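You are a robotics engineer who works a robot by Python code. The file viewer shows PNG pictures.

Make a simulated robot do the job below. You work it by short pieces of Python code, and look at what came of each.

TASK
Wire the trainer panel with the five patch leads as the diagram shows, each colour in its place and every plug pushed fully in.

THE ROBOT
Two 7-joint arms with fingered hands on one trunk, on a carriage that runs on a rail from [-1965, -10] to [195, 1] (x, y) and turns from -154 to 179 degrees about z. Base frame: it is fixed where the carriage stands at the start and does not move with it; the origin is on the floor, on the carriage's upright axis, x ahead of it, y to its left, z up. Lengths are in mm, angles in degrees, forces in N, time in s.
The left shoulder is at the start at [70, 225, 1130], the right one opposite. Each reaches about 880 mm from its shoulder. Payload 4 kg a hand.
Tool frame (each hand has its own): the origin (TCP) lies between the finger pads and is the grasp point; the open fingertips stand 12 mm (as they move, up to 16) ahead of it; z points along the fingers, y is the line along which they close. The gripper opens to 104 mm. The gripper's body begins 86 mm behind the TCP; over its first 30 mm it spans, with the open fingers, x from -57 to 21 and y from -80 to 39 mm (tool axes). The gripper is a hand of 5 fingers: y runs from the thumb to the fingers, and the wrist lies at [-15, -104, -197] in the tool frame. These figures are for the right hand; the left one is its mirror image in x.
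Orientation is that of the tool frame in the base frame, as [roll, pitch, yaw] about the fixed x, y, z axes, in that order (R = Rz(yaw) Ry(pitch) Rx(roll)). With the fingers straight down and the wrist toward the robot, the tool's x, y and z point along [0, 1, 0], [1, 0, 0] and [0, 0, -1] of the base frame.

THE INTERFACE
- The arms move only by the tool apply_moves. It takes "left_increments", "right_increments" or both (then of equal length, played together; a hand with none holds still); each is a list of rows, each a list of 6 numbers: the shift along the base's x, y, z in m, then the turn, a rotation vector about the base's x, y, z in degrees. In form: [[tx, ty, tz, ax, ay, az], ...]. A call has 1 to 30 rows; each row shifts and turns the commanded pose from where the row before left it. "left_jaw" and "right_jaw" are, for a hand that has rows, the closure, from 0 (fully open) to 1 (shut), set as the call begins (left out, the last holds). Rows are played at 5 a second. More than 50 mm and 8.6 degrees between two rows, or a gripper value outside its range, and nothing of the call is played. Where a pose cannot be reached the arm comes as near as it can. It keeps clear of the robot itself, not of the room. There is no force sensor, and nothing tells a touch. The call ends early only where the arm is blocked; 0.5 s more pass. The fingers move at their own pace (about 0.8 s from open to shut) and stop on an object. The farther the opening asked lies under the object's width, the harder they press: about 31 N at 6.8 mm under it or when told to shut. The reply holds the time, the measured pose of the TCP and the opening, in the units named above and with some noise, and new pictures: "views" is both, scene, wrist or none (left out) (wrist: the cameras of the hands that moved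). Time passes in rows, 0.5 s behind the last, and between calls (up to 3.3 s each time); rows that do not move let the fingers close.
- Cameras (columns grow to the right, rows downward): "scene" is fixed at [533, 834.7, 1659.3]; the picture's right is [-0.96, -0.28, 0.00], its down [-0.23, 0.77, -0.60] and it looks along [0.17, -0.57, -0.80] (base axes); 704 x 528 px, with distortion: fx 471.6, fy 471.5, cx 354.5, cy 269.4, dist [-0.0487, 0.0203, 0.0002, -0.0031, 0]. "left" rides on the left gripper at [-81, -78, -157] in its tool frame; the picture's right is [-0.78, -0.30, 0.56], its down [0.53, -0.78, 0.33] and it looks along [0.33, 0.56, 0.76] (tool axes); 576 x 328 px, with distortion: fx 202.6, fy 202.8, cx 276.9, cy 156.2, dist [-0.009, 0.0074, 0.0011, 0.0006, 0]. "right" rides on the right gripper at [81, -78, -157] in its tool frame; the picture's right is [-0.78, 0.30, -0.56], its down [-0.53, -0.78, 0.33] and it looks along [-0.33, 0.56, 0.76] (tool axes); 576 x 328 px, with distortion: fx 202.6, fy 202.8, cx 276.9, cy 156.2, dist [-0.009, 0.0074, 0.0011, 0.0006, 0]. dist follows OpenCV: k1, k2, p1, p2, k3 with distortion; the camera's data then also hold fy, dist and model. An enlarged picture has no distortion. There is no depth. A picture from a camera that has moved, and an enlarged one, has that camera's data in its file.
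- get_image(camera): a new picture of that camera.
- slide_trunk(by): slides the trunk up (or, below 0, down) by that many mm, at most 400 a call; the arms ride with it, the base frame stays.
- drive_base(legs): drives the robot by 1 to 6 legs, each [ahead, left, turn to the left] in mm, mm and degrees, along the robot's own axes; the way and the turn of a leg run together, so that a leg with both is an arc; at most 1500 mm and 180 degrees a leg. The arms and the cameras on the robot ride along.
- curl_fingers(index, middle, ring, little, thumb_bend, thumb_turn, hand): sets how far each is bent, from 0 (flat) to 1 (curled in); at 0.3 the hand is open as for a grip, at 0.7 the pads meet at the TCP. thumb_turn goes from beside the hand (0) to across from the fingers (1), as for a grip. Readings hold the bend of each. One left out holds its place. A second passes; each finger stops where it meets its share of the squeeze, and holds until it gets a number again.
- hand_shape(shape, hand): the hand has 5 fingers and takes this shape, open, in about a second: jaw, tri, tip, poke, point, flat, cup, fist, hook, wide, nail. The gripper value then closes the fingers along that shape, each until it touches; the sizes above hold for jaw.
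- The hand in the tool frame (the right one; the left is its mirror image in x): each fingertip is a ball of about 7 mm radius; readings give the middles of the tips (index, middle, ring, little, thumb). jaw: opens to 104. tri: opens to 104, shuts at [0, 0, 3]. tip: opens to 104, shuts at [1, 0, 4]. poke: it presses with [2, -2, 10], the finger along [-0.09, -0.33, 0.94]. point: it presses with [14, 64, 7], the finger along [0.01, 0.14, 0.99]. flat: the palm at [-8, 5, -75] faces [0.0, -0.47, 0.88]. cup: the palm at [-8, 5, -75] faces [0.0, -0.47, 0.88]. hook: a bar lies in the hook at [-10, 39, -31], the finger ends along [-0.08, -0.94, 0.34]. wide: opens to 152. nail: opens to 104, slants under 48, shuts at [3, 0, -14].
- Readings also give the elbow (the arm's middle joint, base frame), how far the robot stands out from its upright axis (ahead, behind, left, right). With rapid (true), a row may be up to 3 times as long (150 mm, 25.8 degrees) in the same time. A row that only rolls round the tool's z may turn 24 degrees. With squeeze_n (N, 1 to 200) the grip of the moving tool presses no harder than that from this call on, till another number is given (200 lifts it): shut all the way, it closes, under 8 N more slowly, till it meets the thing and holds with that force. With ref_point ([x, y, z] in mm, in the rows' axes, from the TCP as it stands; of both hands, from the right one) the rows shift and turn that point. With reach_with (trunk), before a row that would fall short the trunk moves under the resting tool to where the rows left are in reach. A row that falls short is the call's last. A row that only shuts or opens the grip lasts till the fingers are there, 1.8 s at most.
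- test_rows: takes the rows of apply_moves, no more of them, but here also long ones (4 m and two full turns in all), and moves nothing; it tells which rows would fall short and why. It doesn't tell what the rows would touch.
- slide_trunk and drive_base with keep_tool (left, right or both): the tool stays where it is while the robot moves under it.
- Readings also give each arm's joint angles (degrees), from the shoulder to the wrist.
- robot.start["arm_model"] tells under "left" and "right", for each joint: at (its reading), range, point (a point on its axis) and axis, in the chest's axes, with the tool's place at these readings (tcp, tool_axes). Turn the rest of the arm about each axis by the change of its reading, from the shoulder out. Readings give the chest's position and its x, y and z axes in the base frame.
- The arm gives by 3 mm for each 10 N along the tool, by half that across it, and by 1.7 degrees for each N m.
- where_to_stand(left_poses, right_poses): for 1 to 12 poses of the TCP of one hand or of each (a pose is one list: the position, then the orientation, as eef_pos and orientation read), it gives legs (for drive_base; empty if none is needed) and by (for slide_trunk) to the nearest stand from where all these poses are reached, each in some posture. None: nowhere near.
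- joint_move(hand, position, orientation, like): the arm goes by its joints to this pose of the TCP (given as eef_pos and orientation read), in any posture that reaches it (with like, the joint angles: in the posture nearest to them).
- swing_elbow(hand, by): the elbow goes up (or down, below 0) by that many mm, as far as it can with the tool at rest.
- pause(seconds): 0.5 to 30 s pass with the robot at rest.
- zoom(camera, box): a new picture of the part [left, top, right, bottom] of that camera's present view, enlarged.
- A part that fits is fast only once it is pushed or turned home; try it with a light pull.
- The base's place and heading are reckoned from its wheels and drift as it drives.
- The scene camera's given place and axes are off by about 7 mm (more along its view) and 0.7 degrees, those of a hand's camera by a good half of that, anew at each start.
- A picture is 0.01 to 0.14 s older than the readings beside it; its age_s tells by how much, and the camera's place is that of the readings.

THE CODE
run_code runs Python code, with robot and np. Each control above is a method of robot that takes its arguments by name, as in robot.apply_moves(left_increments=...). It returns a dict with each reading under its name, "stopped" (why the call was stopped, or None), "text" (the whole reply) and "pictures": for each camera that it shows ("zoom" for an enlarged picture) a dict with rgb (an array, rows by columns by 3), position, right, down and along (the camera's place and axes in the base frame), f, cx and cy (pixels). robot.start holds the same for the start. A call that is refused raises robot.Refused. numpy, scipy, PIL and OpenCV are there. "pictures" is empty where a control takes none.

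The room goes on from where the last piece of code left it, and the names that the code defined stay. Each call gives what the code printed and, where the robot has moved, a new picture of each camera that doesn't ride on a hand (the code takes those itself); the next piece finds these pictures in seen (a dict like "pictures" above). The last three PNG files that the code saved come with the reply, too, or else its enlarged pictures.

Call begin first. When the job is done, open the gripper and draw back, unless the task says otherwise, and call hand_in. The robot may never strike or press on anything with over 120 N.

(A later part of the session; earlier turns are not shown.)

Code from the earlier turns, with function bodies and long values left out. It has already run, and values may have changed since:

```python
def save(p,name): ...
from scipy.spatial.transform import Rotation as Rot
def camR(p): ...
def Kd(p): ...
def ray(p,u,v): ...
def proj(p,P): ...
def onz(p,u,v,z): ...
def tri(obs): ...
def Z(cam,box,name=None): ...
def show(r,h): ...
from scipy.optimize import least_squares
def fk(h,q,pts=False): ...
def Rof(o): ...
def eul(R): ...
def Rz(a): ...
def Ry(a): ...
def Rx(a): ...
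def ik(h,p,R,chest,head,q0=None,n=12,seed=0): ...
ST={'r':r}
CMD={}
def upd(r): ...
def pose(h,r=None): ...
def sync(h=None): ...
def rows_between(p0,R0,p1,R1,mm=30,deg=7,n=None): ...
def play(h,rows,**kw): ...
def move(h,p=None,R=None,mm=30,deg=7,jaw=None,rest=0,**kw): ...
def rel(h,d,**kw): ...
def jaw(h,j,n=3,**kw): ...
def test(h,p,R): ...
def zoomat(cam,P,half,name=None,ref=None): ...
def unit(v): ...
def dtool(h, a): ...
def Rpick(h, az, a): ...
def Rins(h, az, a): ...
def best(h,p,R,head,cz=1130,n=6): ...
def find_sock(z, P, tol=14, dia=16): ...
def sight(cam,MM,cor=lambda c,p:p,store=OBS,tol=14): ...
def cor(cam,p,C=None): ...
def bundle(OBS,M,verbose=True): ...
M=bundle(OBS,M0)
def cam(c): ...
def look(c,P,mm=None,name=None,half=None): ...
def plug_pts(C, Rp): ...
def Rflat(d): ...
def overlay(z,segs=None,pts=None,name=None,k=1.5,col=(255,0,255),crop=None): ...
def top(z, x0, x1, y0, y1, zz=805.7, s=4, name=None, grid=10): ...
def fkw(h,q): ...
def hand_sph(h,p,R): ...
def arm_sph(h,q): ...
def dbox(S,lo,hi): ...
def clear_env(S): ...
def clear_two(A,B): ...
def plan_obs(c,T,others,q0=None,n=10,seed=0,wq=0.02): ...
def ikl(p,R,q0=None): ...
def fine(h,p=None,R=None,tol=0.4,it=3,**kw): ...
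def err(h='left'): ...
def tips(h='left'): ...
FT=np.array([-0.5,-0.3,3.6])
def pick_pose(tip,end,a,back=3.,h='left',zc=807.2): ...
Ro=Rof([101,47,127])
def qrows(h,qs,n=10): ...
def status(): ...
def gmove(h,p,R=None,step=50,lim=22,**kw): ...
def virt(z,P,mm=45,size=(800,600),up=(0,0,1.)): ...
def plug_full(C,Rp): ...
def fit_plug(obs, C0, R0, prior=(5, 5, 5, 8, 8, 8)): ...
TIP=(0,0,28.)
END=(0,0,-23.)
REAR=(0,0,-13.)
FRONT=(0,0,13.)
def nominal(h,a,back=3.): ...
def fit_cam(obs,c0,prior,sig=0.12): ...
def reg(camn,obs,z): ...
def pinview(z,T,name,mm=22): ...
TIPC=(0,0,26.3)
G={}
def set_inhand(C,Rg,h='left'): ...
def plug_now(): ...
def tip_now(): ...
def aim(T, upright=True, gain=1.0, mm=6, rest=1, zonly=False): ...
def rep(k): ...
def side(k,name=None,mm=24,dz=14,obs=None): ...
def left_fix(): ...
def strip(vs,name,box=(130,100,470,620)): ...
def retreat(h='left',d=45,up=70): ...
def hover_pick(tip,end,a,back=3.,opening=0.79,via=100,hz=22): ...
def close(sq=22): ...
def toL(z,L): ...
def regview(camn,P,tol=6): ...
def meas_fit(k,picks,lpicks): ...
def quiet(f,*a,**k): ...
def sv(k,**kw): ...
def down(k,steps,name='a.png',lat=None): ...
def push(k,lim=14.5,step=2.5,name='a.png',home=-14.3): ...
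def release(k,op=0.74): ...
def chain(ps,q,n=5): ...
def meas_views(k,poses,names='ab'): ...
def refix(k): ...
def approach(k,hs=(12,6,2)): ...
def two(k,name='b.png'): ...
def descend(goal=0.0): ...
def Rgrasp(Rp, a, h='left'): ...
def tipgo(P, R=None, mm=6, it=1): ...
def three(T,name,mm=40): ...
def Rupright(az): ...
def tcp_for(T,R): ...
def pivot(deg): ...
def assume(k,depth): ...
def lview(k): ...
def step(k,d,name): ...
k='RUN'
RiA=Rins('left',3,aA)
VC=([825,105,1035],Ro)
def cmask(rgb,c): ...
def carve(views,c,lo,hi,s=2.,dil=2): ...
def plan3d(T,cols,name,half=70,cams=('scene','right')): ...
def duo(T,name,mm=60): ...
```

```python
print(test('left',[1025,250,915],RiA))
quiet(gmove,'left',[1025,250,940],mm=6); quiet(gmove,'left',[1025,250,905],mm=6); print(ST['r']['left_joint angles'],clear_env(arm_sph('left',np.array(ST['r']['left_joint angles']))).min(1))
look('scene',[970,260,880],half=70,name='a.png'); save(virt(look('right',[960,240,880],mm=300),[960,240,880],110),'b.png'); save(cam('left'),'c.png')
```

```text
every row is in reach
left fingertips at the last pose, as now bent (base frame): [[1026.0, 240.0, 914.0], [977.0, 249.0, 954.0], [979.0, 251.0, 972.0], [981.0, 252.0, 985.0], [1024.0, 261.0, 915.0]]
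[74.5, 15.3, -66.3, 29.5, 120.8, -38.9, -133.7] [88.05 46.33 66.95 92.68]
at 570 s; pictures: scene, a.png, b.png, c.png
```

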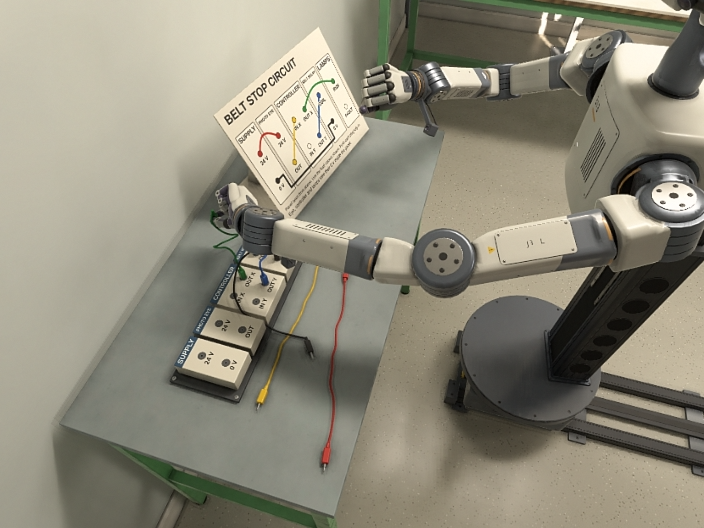

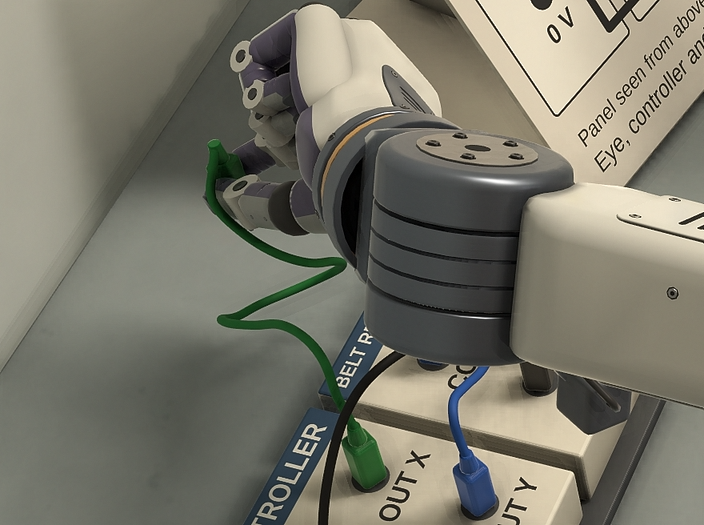

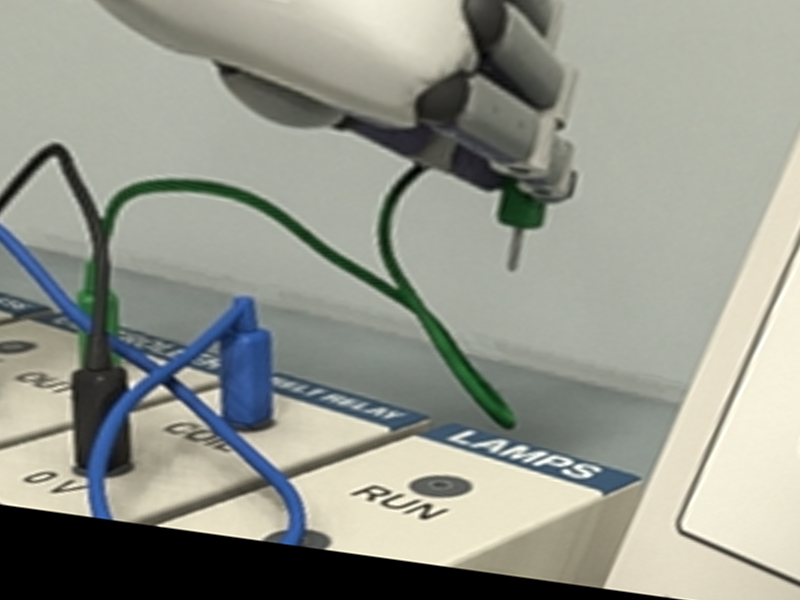

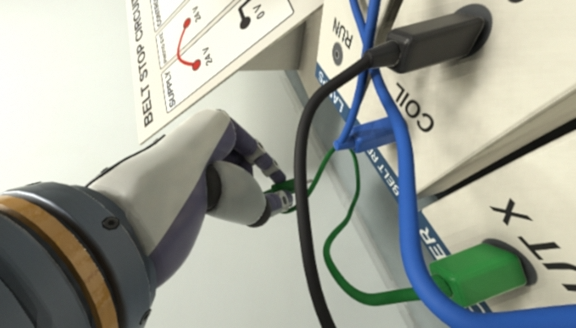

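```python
quiet(gmove,'left',[1022,228,888],mm=5); quiet(gmove,'left',[985,212,887],mm=5); print(tip_now()-M[k],clear_env(arm_sph('left',np.array(ST['r']['left_joint angles']))).min(1))
save(virt(look('right',[960,220,870],mm=200),[960,220,870],90),'a.png')
quiet(aim,M[k]+[0,0,14],upright=False,mm=5); rep(k)
quiet(gmove,'right',*VC,mm=20); print(status())
duo(M[k]+[5,5,20],'b.png',60)
```

```text
[51.15 15.7  13.55] [ 70.43  27.43  31.32 132.9 ]
tip [ 0.31  0.79 14.76] tilt [-6.33  4.37] cmd err [-2.55  0.3   2.05] w 5.1
{'L': np.float64(76.0), 'R': np.float64(68.0), 'LR': np.float64(77.0)}
at 584 s; pictures: scene, a.png, b.png
```

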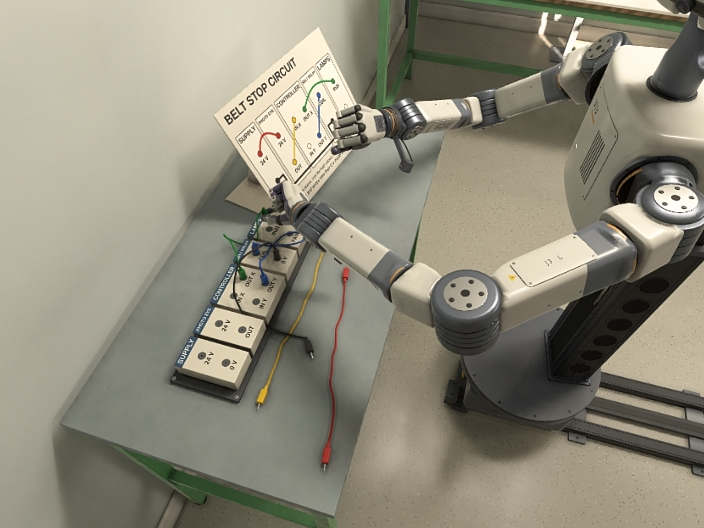

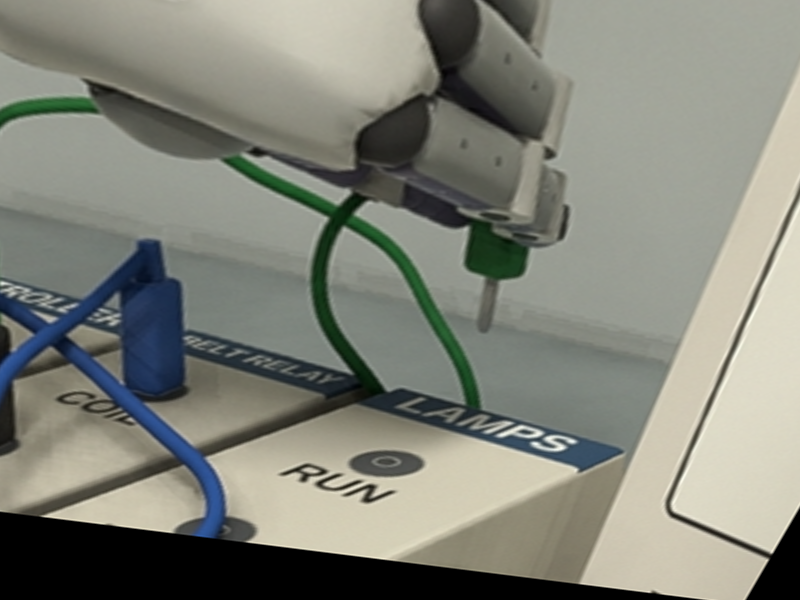

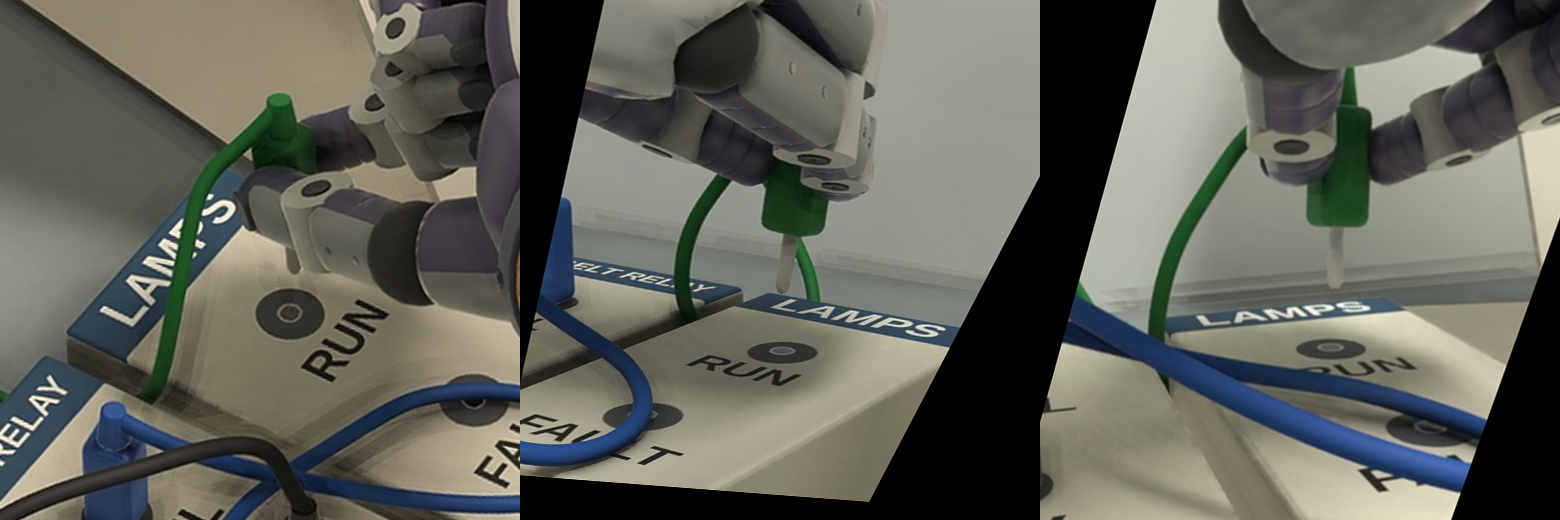

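```python
meas_views(k,[(None,None)]); print([o[3] for o in G['oR']])
```

```text
right 5 reg [ 0.01  0.27 -0.16 -0.02  0.02 -0.09] 0.03
left 1 reg [-0.09  0.57 -0.04 -0.03 -0.01  0.01] 0.0
['S24', 'S0', 'OUT', 'INY', 'RUN']
at 584 s; pictures: a.png, c.png
```

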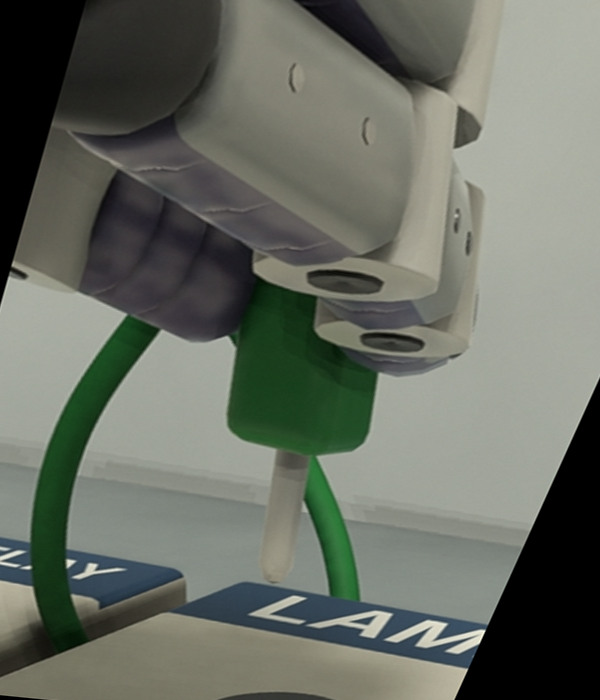

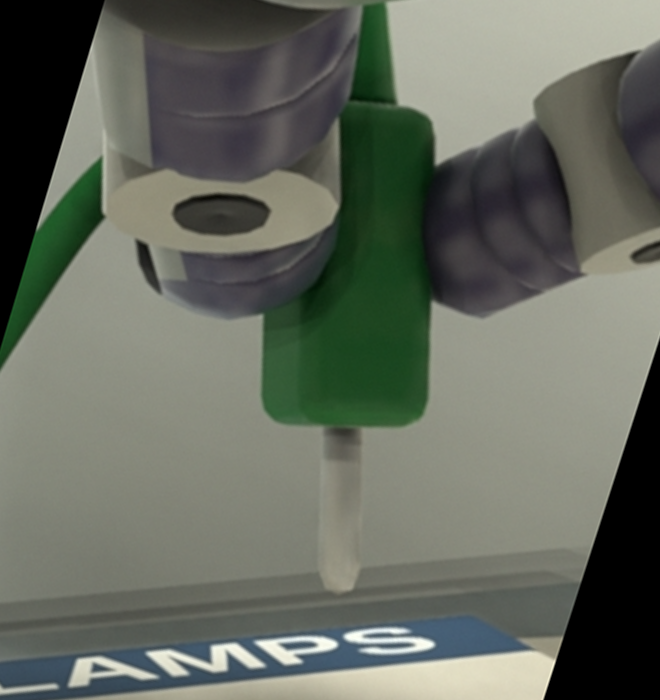

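```python
meas_fit(k,[[(277,566,TIPC),(291,458,(0,0,15.2))]],[(339,574,TIPC),(342,438,(0,0,15.2))])
quiet(aim,M[k]+[0,0,9],upright=True,mm=3); quiet(aim,M[k]+[0,0,3],upright=False,mm=3); rep(k); lview(k); two(k); print(cam('left')['position'])
```

```text
res [0.08 0.08 0.13 0.28]
tip [-0.73 -0.58 14.39] tilt [-7.24  4.02] cmd err [-2.55 -0.    2.15] w 5.1
tip [ 0.62 -0.03  1.91] tilt [0.   0.08] cmd err [-2.47 -0.5   1.56] w 5.1
[746.7  271.49 863.97]
at 587 s; pictures: scene, a.png, b.png
```

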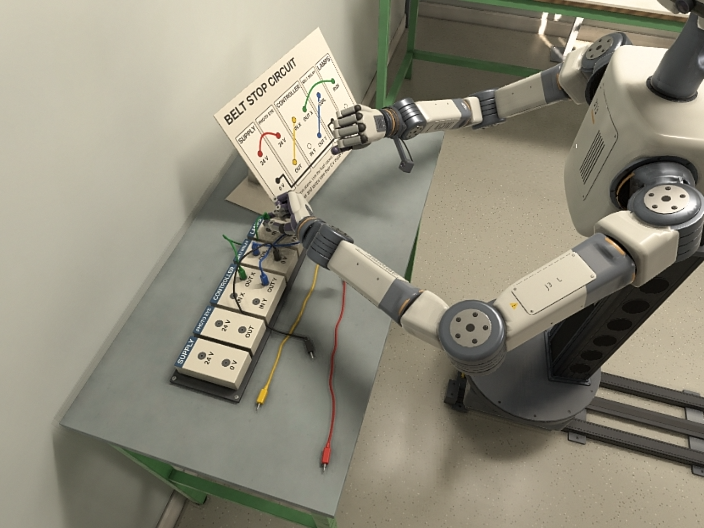

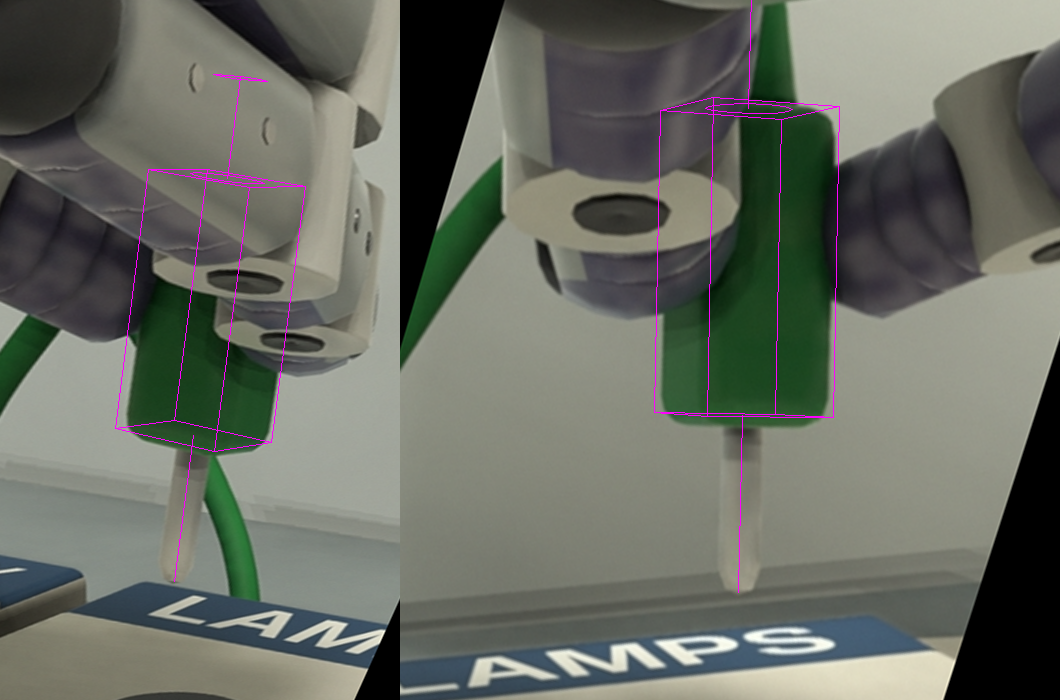

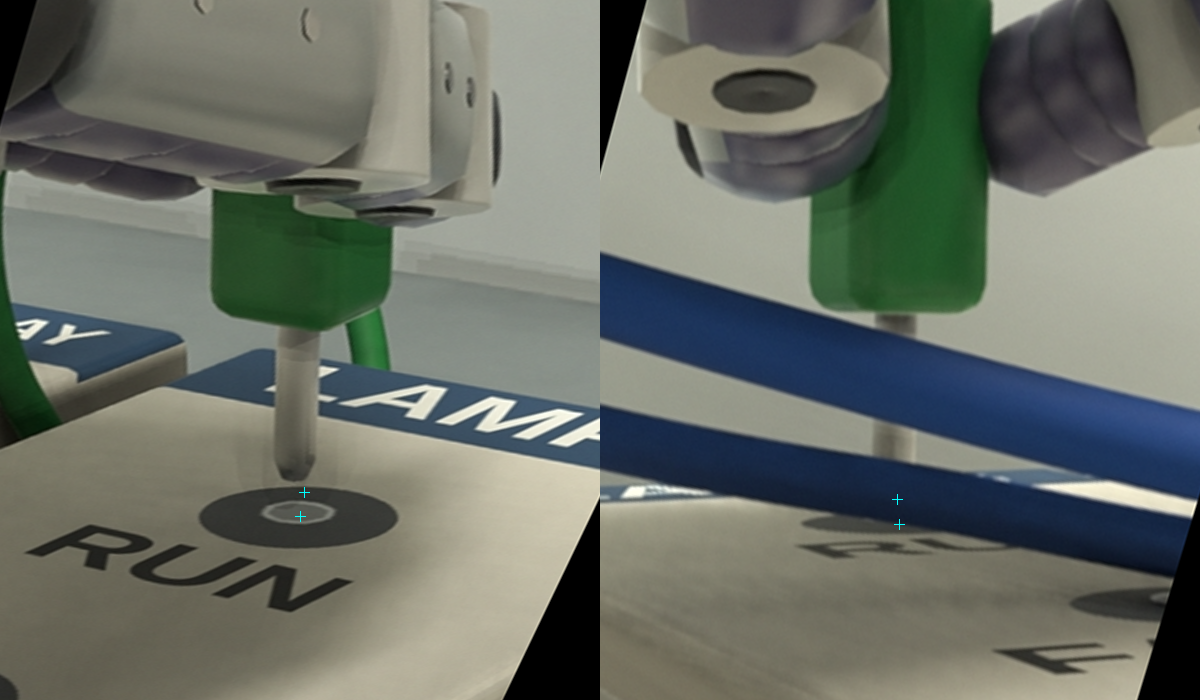

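```python
jaw('left',1.0,n=2,squeeze_n=13)
step(k,[0,-0.4,-3.5],'a.png'); step(k,[0,0,-3],'a.png')
Rt=Rot.from_rotvec(np.radians(1)*CMD['left'][1][:,1]).as_matrix()@CMD['left'][1]; sgn=1 if Rt[2,2]<CMD['left'][1][2,2] else -1
pivot(sgn*4); lview(k); two(k,'b.png'); print(cam('left')['position'])
```

```text
tip [ 0.22 -0.73 -1.59] tilt [0.   0.08] cmd err [-2.87 -0.8   1.56] w 3.2
[ -0.4  10.8   5.2   0.5 -10.6   2.8]
tip [-1.18 -0.73 -4.59] tilt [0.   0.08] cmd err [-4.27 -0.8   1.56] w 4.9
[ -0.8  10.4   4.9   1.5 -11.7   3.1]
[747.86 271.49 868.74]
at 591 s; pictures: scene, a.png, b.png
```

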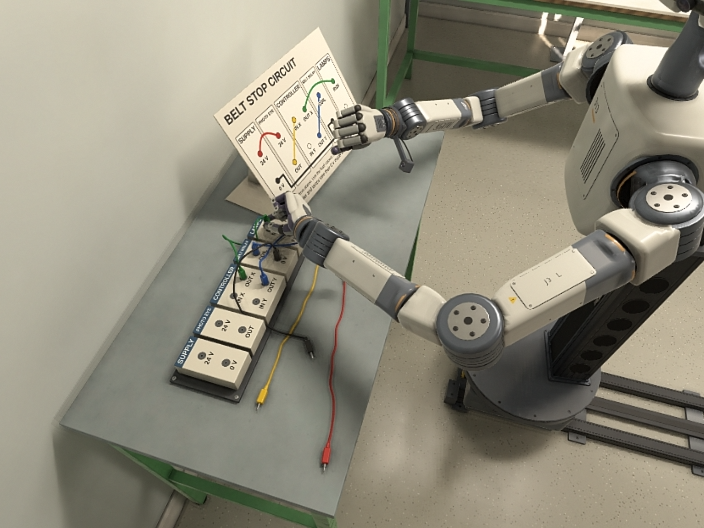

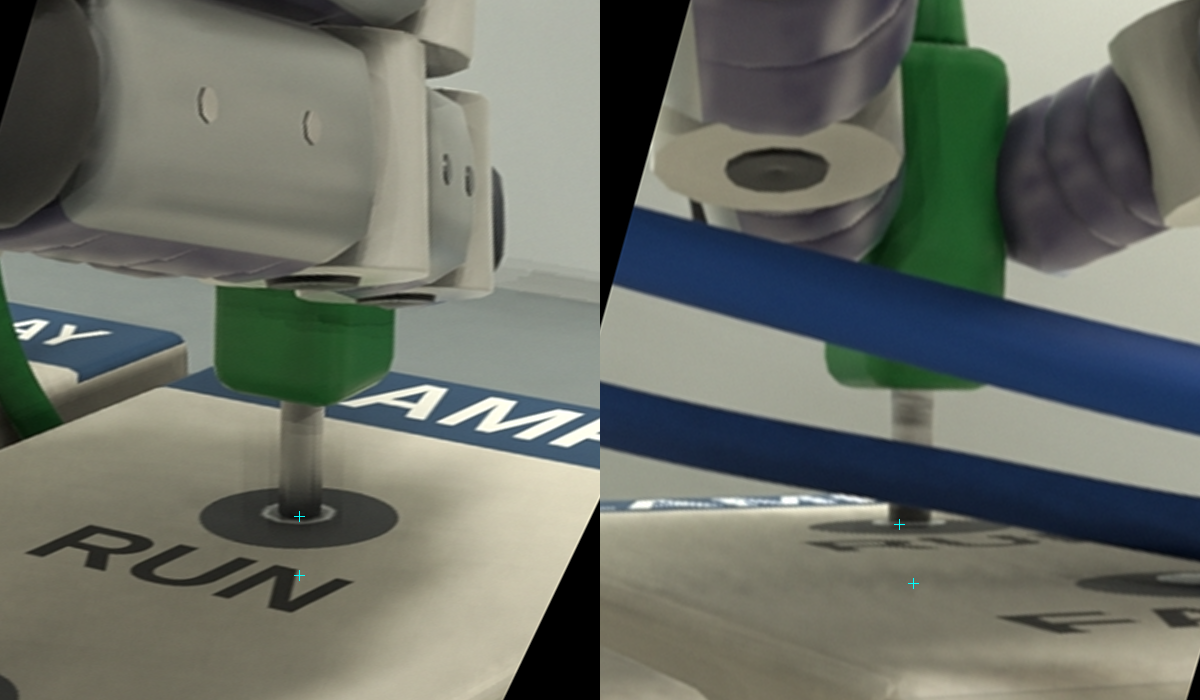

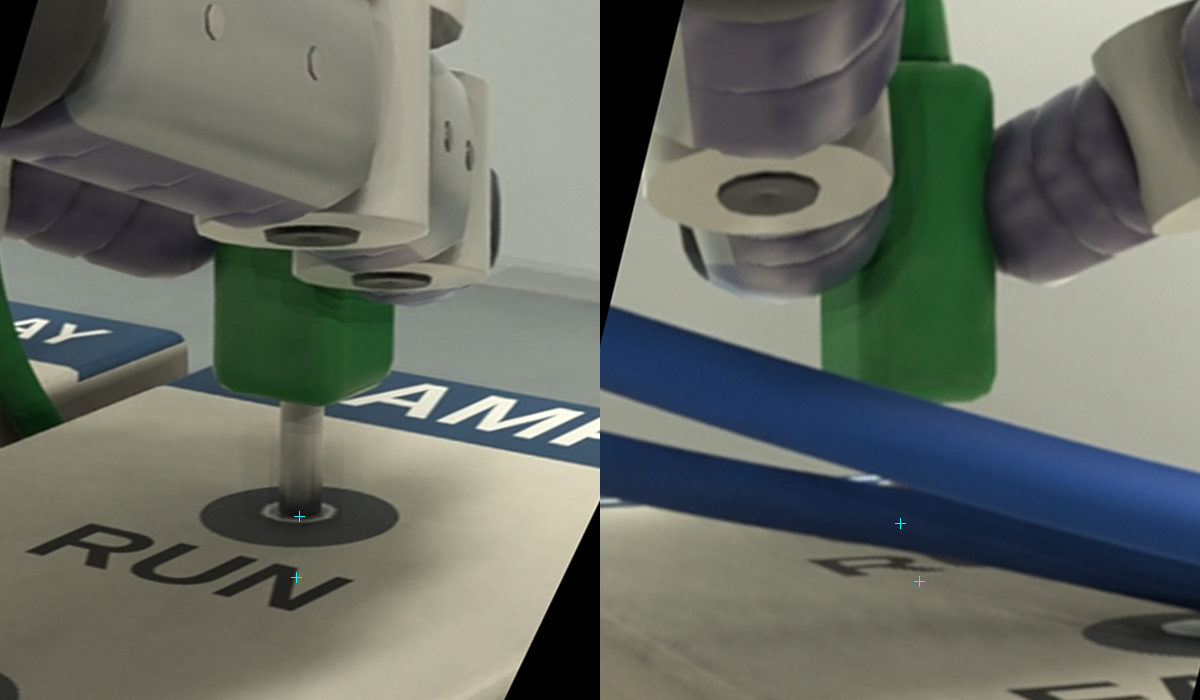

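```python
print(status())
```

```text
{'L': np.float64(39.0), 'R': np.float64(68.0), 'LR': np.float64(98.0)}
at 591 s; pictures: none, as the robot has not moved
```

```python
print(k,sgn,G['a']); rep(k); lview(k); two(k,'a.png'); print(tips(), cam('left')['position'])
```

```text
RUN -1 -59
tip [-1.91 -0.94 -4.48] tilt [-4.08 -0.4 ] cmd err [-2.81 -0.72  1.85] w 4.7
[[931.96 187.89 868.87]
 [931.18 210.3  869.52]] [747.86 271.49 868.74]
at 591 s; pictures: a.png
```

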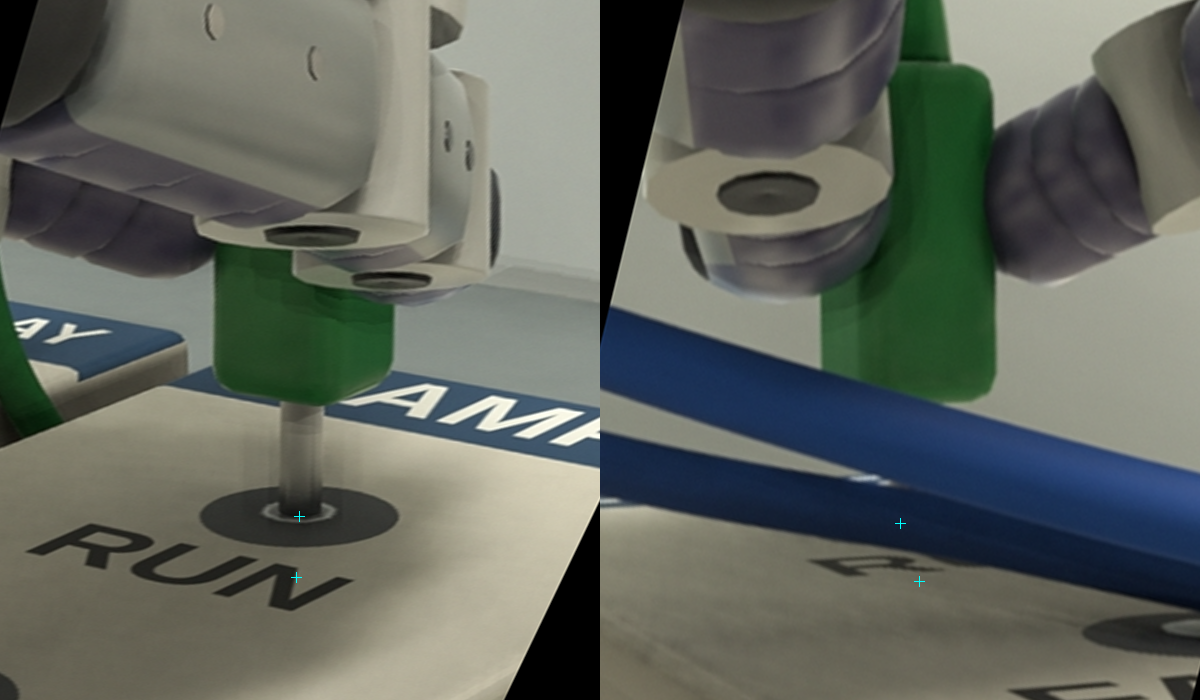

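```python
assume(k,4.7); step(k,[0,0,-2.5],'a.png'); step(k,[0,0,-2],'b.png')
```

```text
tip [ 0.22 -0.25 -5.58] tilt [ 0.21 -0.05] cmd err [-2.71 -0.92  3.45] w 5.4
[ -5.7  10.2   5.8   0.8 -10.8   2.7]
tip [-0.39 -0.25 -8.28] tilt [0.19 0.09] cmd err [-3.31 -1.02  2.75] w 3.4
[-0.9  7.7  4.1  0.2 -7.8  1.9]
at 594 s; pictures: scene, a.png, b.png
```

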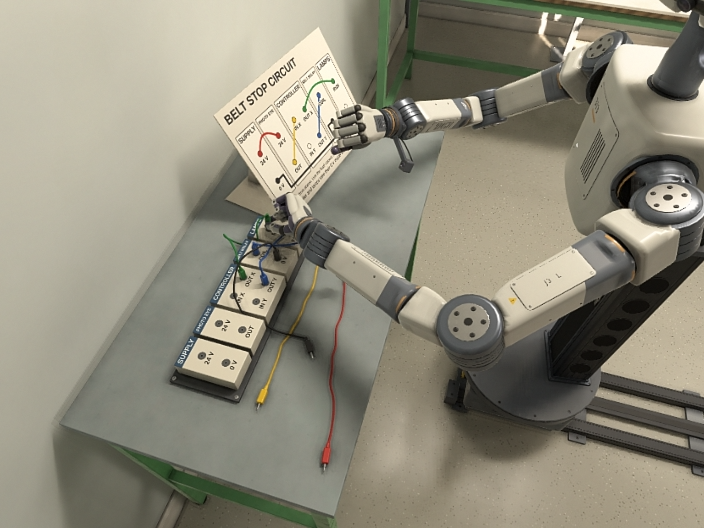

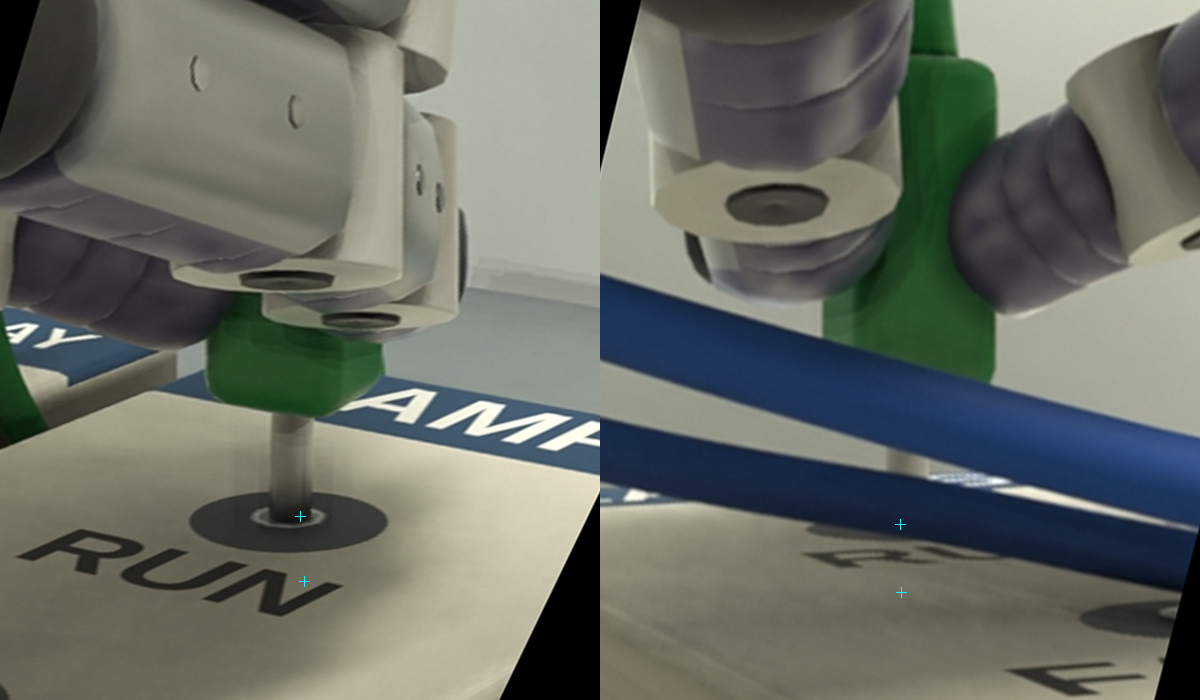

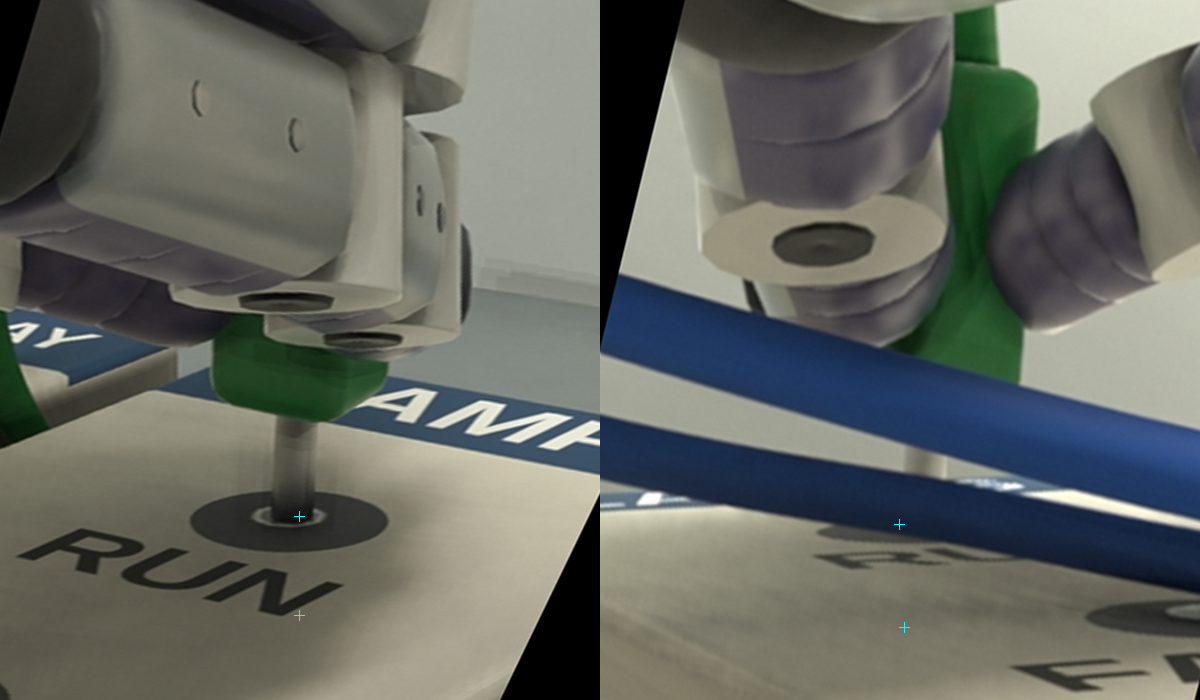

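```python
vs=duo(M[k]+[0,0,25],'a.png',mm=35); print(tips(),M[k],CMD['left'][1])
```

```text
[[931.37 190.47 864.9 ]
 [929.2  205.99 865.67]] [934.5 198.9 842.3] [[ 0.47  0.05  0.88]
 [ 0.09 -1.    0.01]
 [ 0.88  0.08 -0.47]]
at 594 s; pictures: a.png
```

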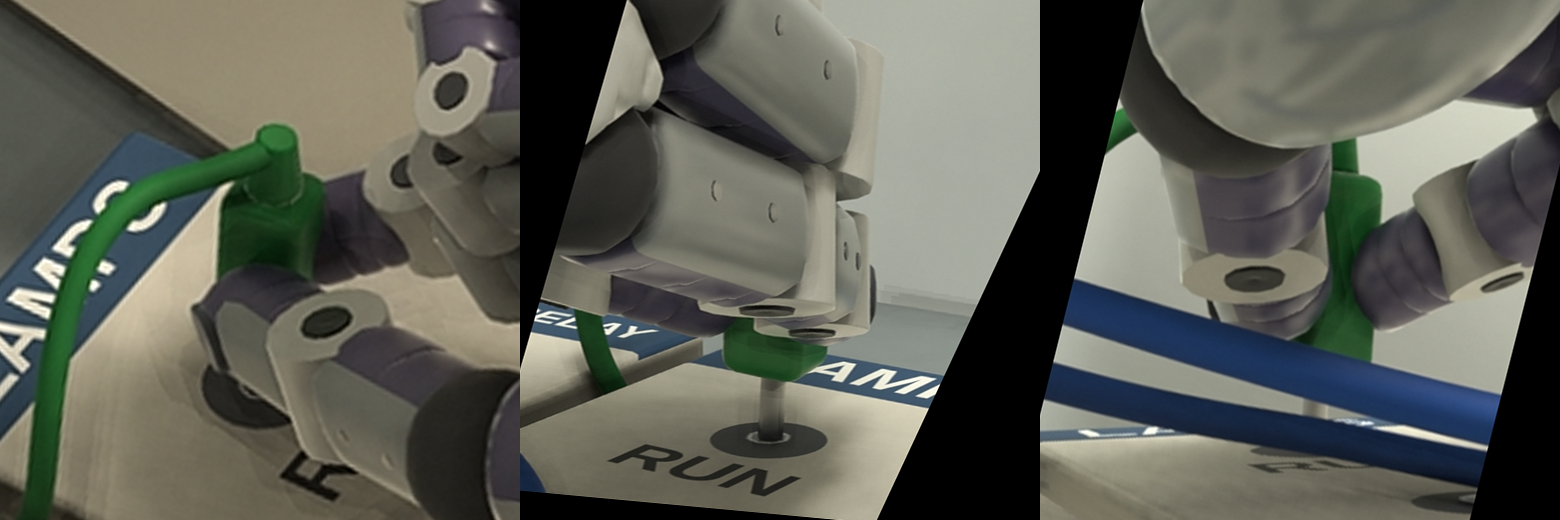

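```python
r=jaw('left',0.83,n=3); print(r['left_width'],tips()-M[k]); vs=duo(M[k]+[0,0,25],'a.png',mm=35)
```

```text
19.7 [[ -1.12 -17.15  23.34]
 [ -4.73  16.13  22.1 ]]
at 596 s; pictures: scene, a.png
```

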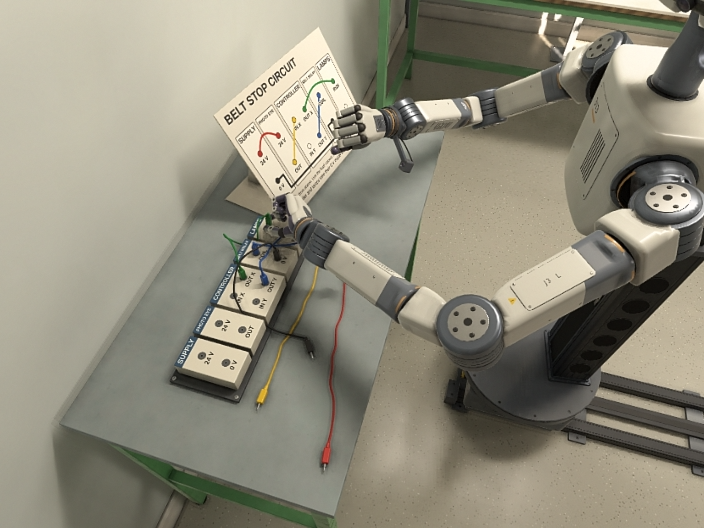

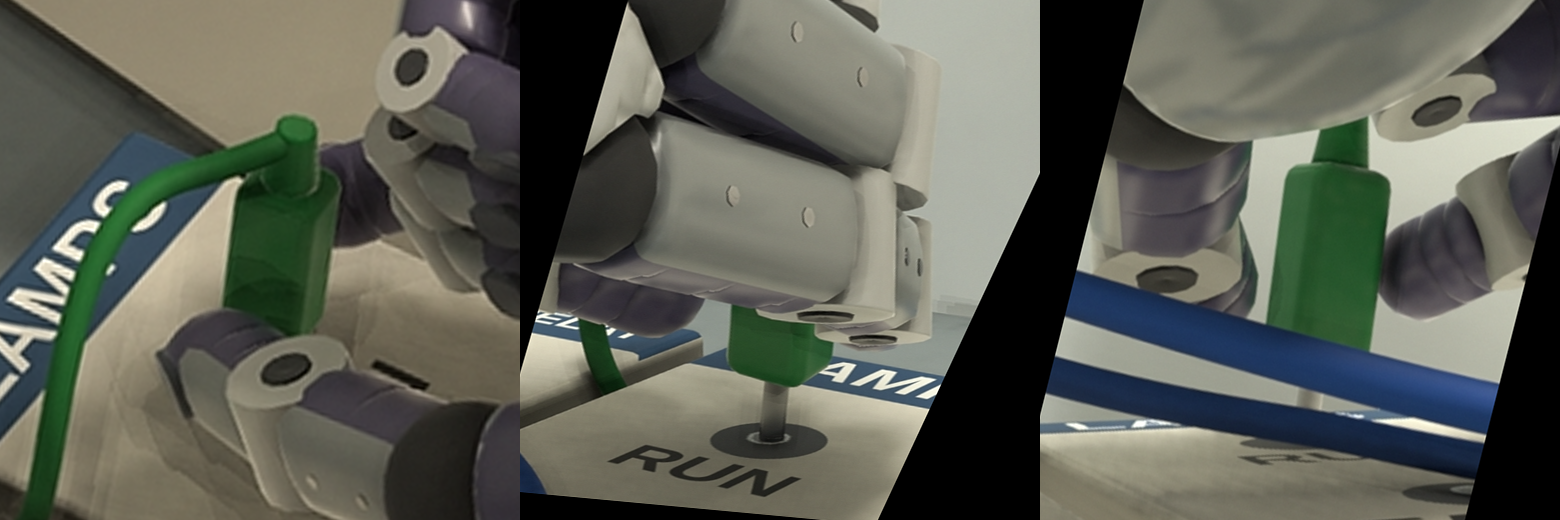

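```python
quiet(rel,'left',[4,0.5,0.5],mm=2,rest=1); print(tips()-M[k]); duo(M[k]+[0,0,25],'a.png',mm=35)
close(20); print(tips()-M[k]); vs=duo(M[k]+[0,0,25],'b.png',mm=35)
```

```text
[[  2.08 -14.95  23.54]
 [ -1.53  18.33  22.3 ]]
width 8.5 4.7 [-0.1  8.4  4.4  3.2 -9.1  1.7]
[[ 1.53 -6.96 22.62]
 [-0.12 10.76 25.39]]
at 600 s; pictures: scene, a.png, b.png
```

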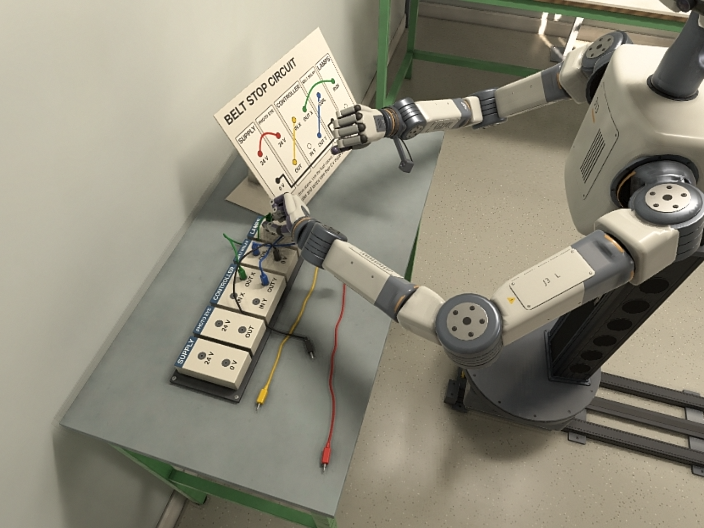

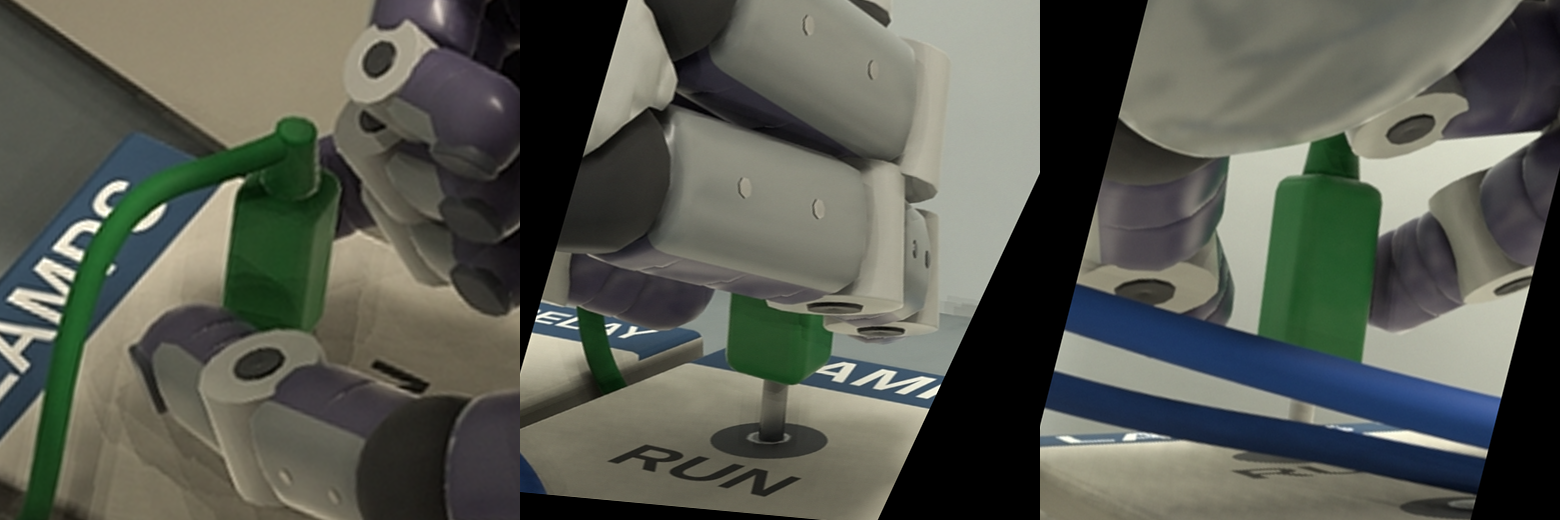

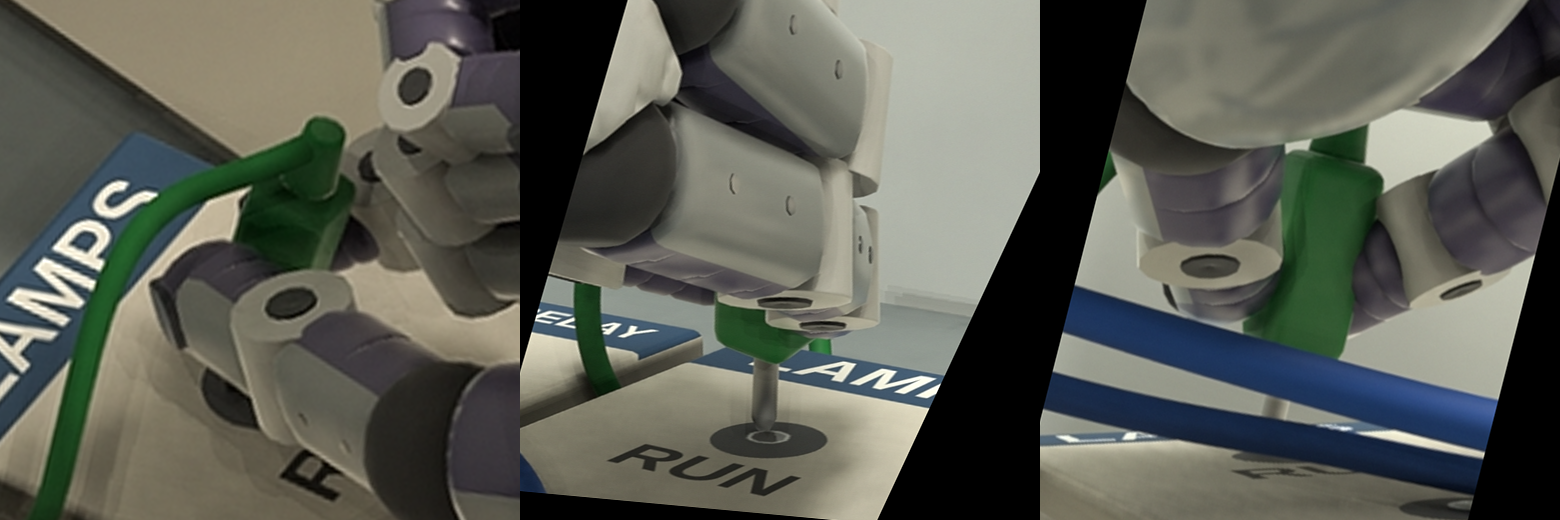

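```python
assume(k,0); meas_views(k,[(None,None)]); print(ST['r']['left_width'],np.array(ST['r']['left_fingertips'])[[0,4]].ravel(),err()); look('scene',M[k]+[0,0,25],mm=40,name='b.png')
print(TIP,TIPC,END,REAR,FRONT,FT)
```

```text
right 4 reg [ 0.12  0.75  0.11 -0.07  0.02 -0.04] 0.04
left 0 reg [0. 0. 0. 0. 0. 0.] 0.0
4.7 [-0.1  8.4  4.4  3.2 -9.1  1.7] (array([-3.31,  0.58,  1.65]), array([-0.22,  0.08, -0.09]))
(0, 0, 28.0) (0, 0, 26.3) (0, 0, -23.0) (0, 0, -13.0) (0, 0, 13.0) [-0.5 -0.3  3.6]
at 600 s; pictures: a.png, c.png, b.png
```

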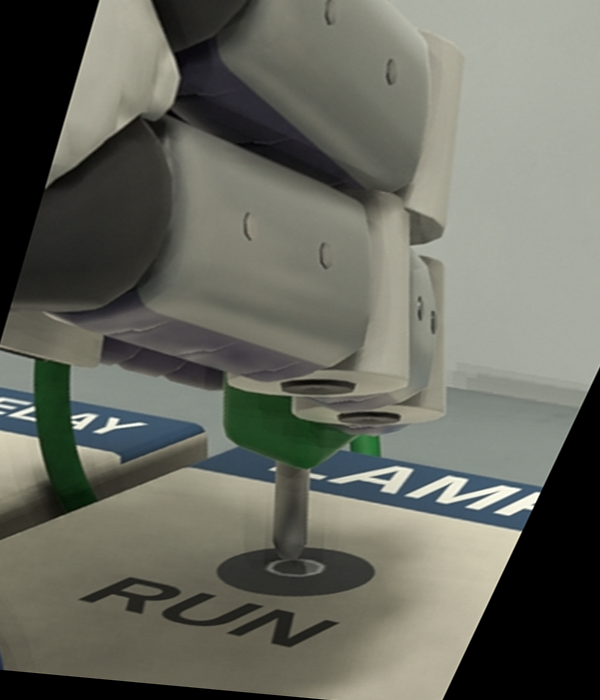

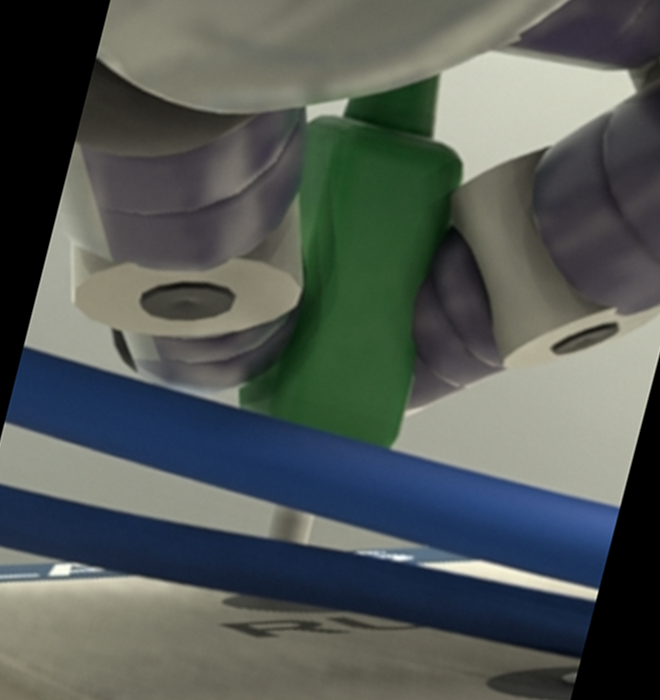

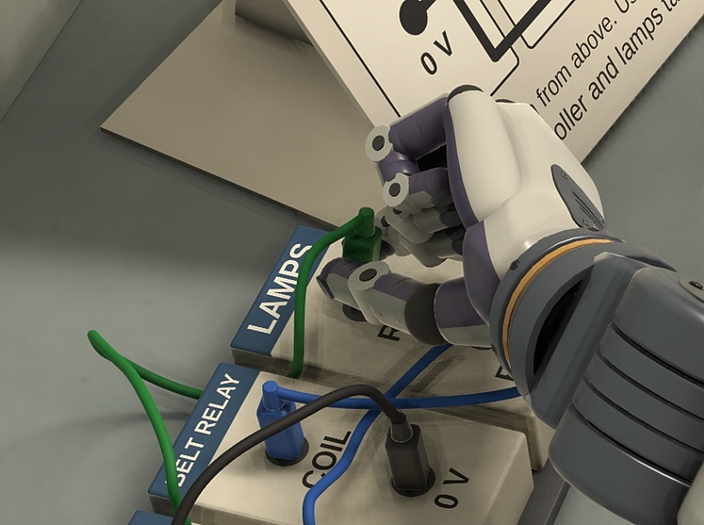

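```python
def fit_plug(obs,C0,R0,prior=(5,5,5,8,8,8)):
    # obs: (view,u,v,model point or None (=somewhere on the axis))
    def f(x):
        R=R0@Rot.from_rotvec(np.radians(x[3:])).as_matrix(); res=[]
        for z,u,v,m in obs:
            o,w=ray(z,u,v)
            if m is None: res+=[unit(np.cross(R[:,2],w))@(C0+x[:3]-o)/0.3,0,0]
            else: res+=list(np.cross(R@np.array(m,float)+C0+x[:3]-o,w)/0.3)
        return np.r_[res,x/np.array(prior)]
    s=least_squares(f,np.zeros(6)); print('res',np.linalg.norm(s.fun[:-6].reshape(-1,3),axis=1)*0.3)
    return C0+s.x[:3],R0@Rot.from_rotvec(np.radians(s.x[3:])).as_matrix()
meas_fit(k,[[(291,542,TIPC),(292,475,None)]],[(289,527,None),(394,90,None)])
zs=look('scene',M[k]+[0,0,25],mm=20); overlay(zs,plug_full(*plug_now()),[M['COIL'],M['R0V'],M['COIL']+[0,0,36]],'b.png')
```

```text
res [0.09 0.09 0.03 0.04]
tip [ 3.42  3.63 -0.15] tilt [10.75  9.83] cmd err [-3.31  0.58  1.65] w 4.7
at 600 s; pictures: a.png, b.png
```

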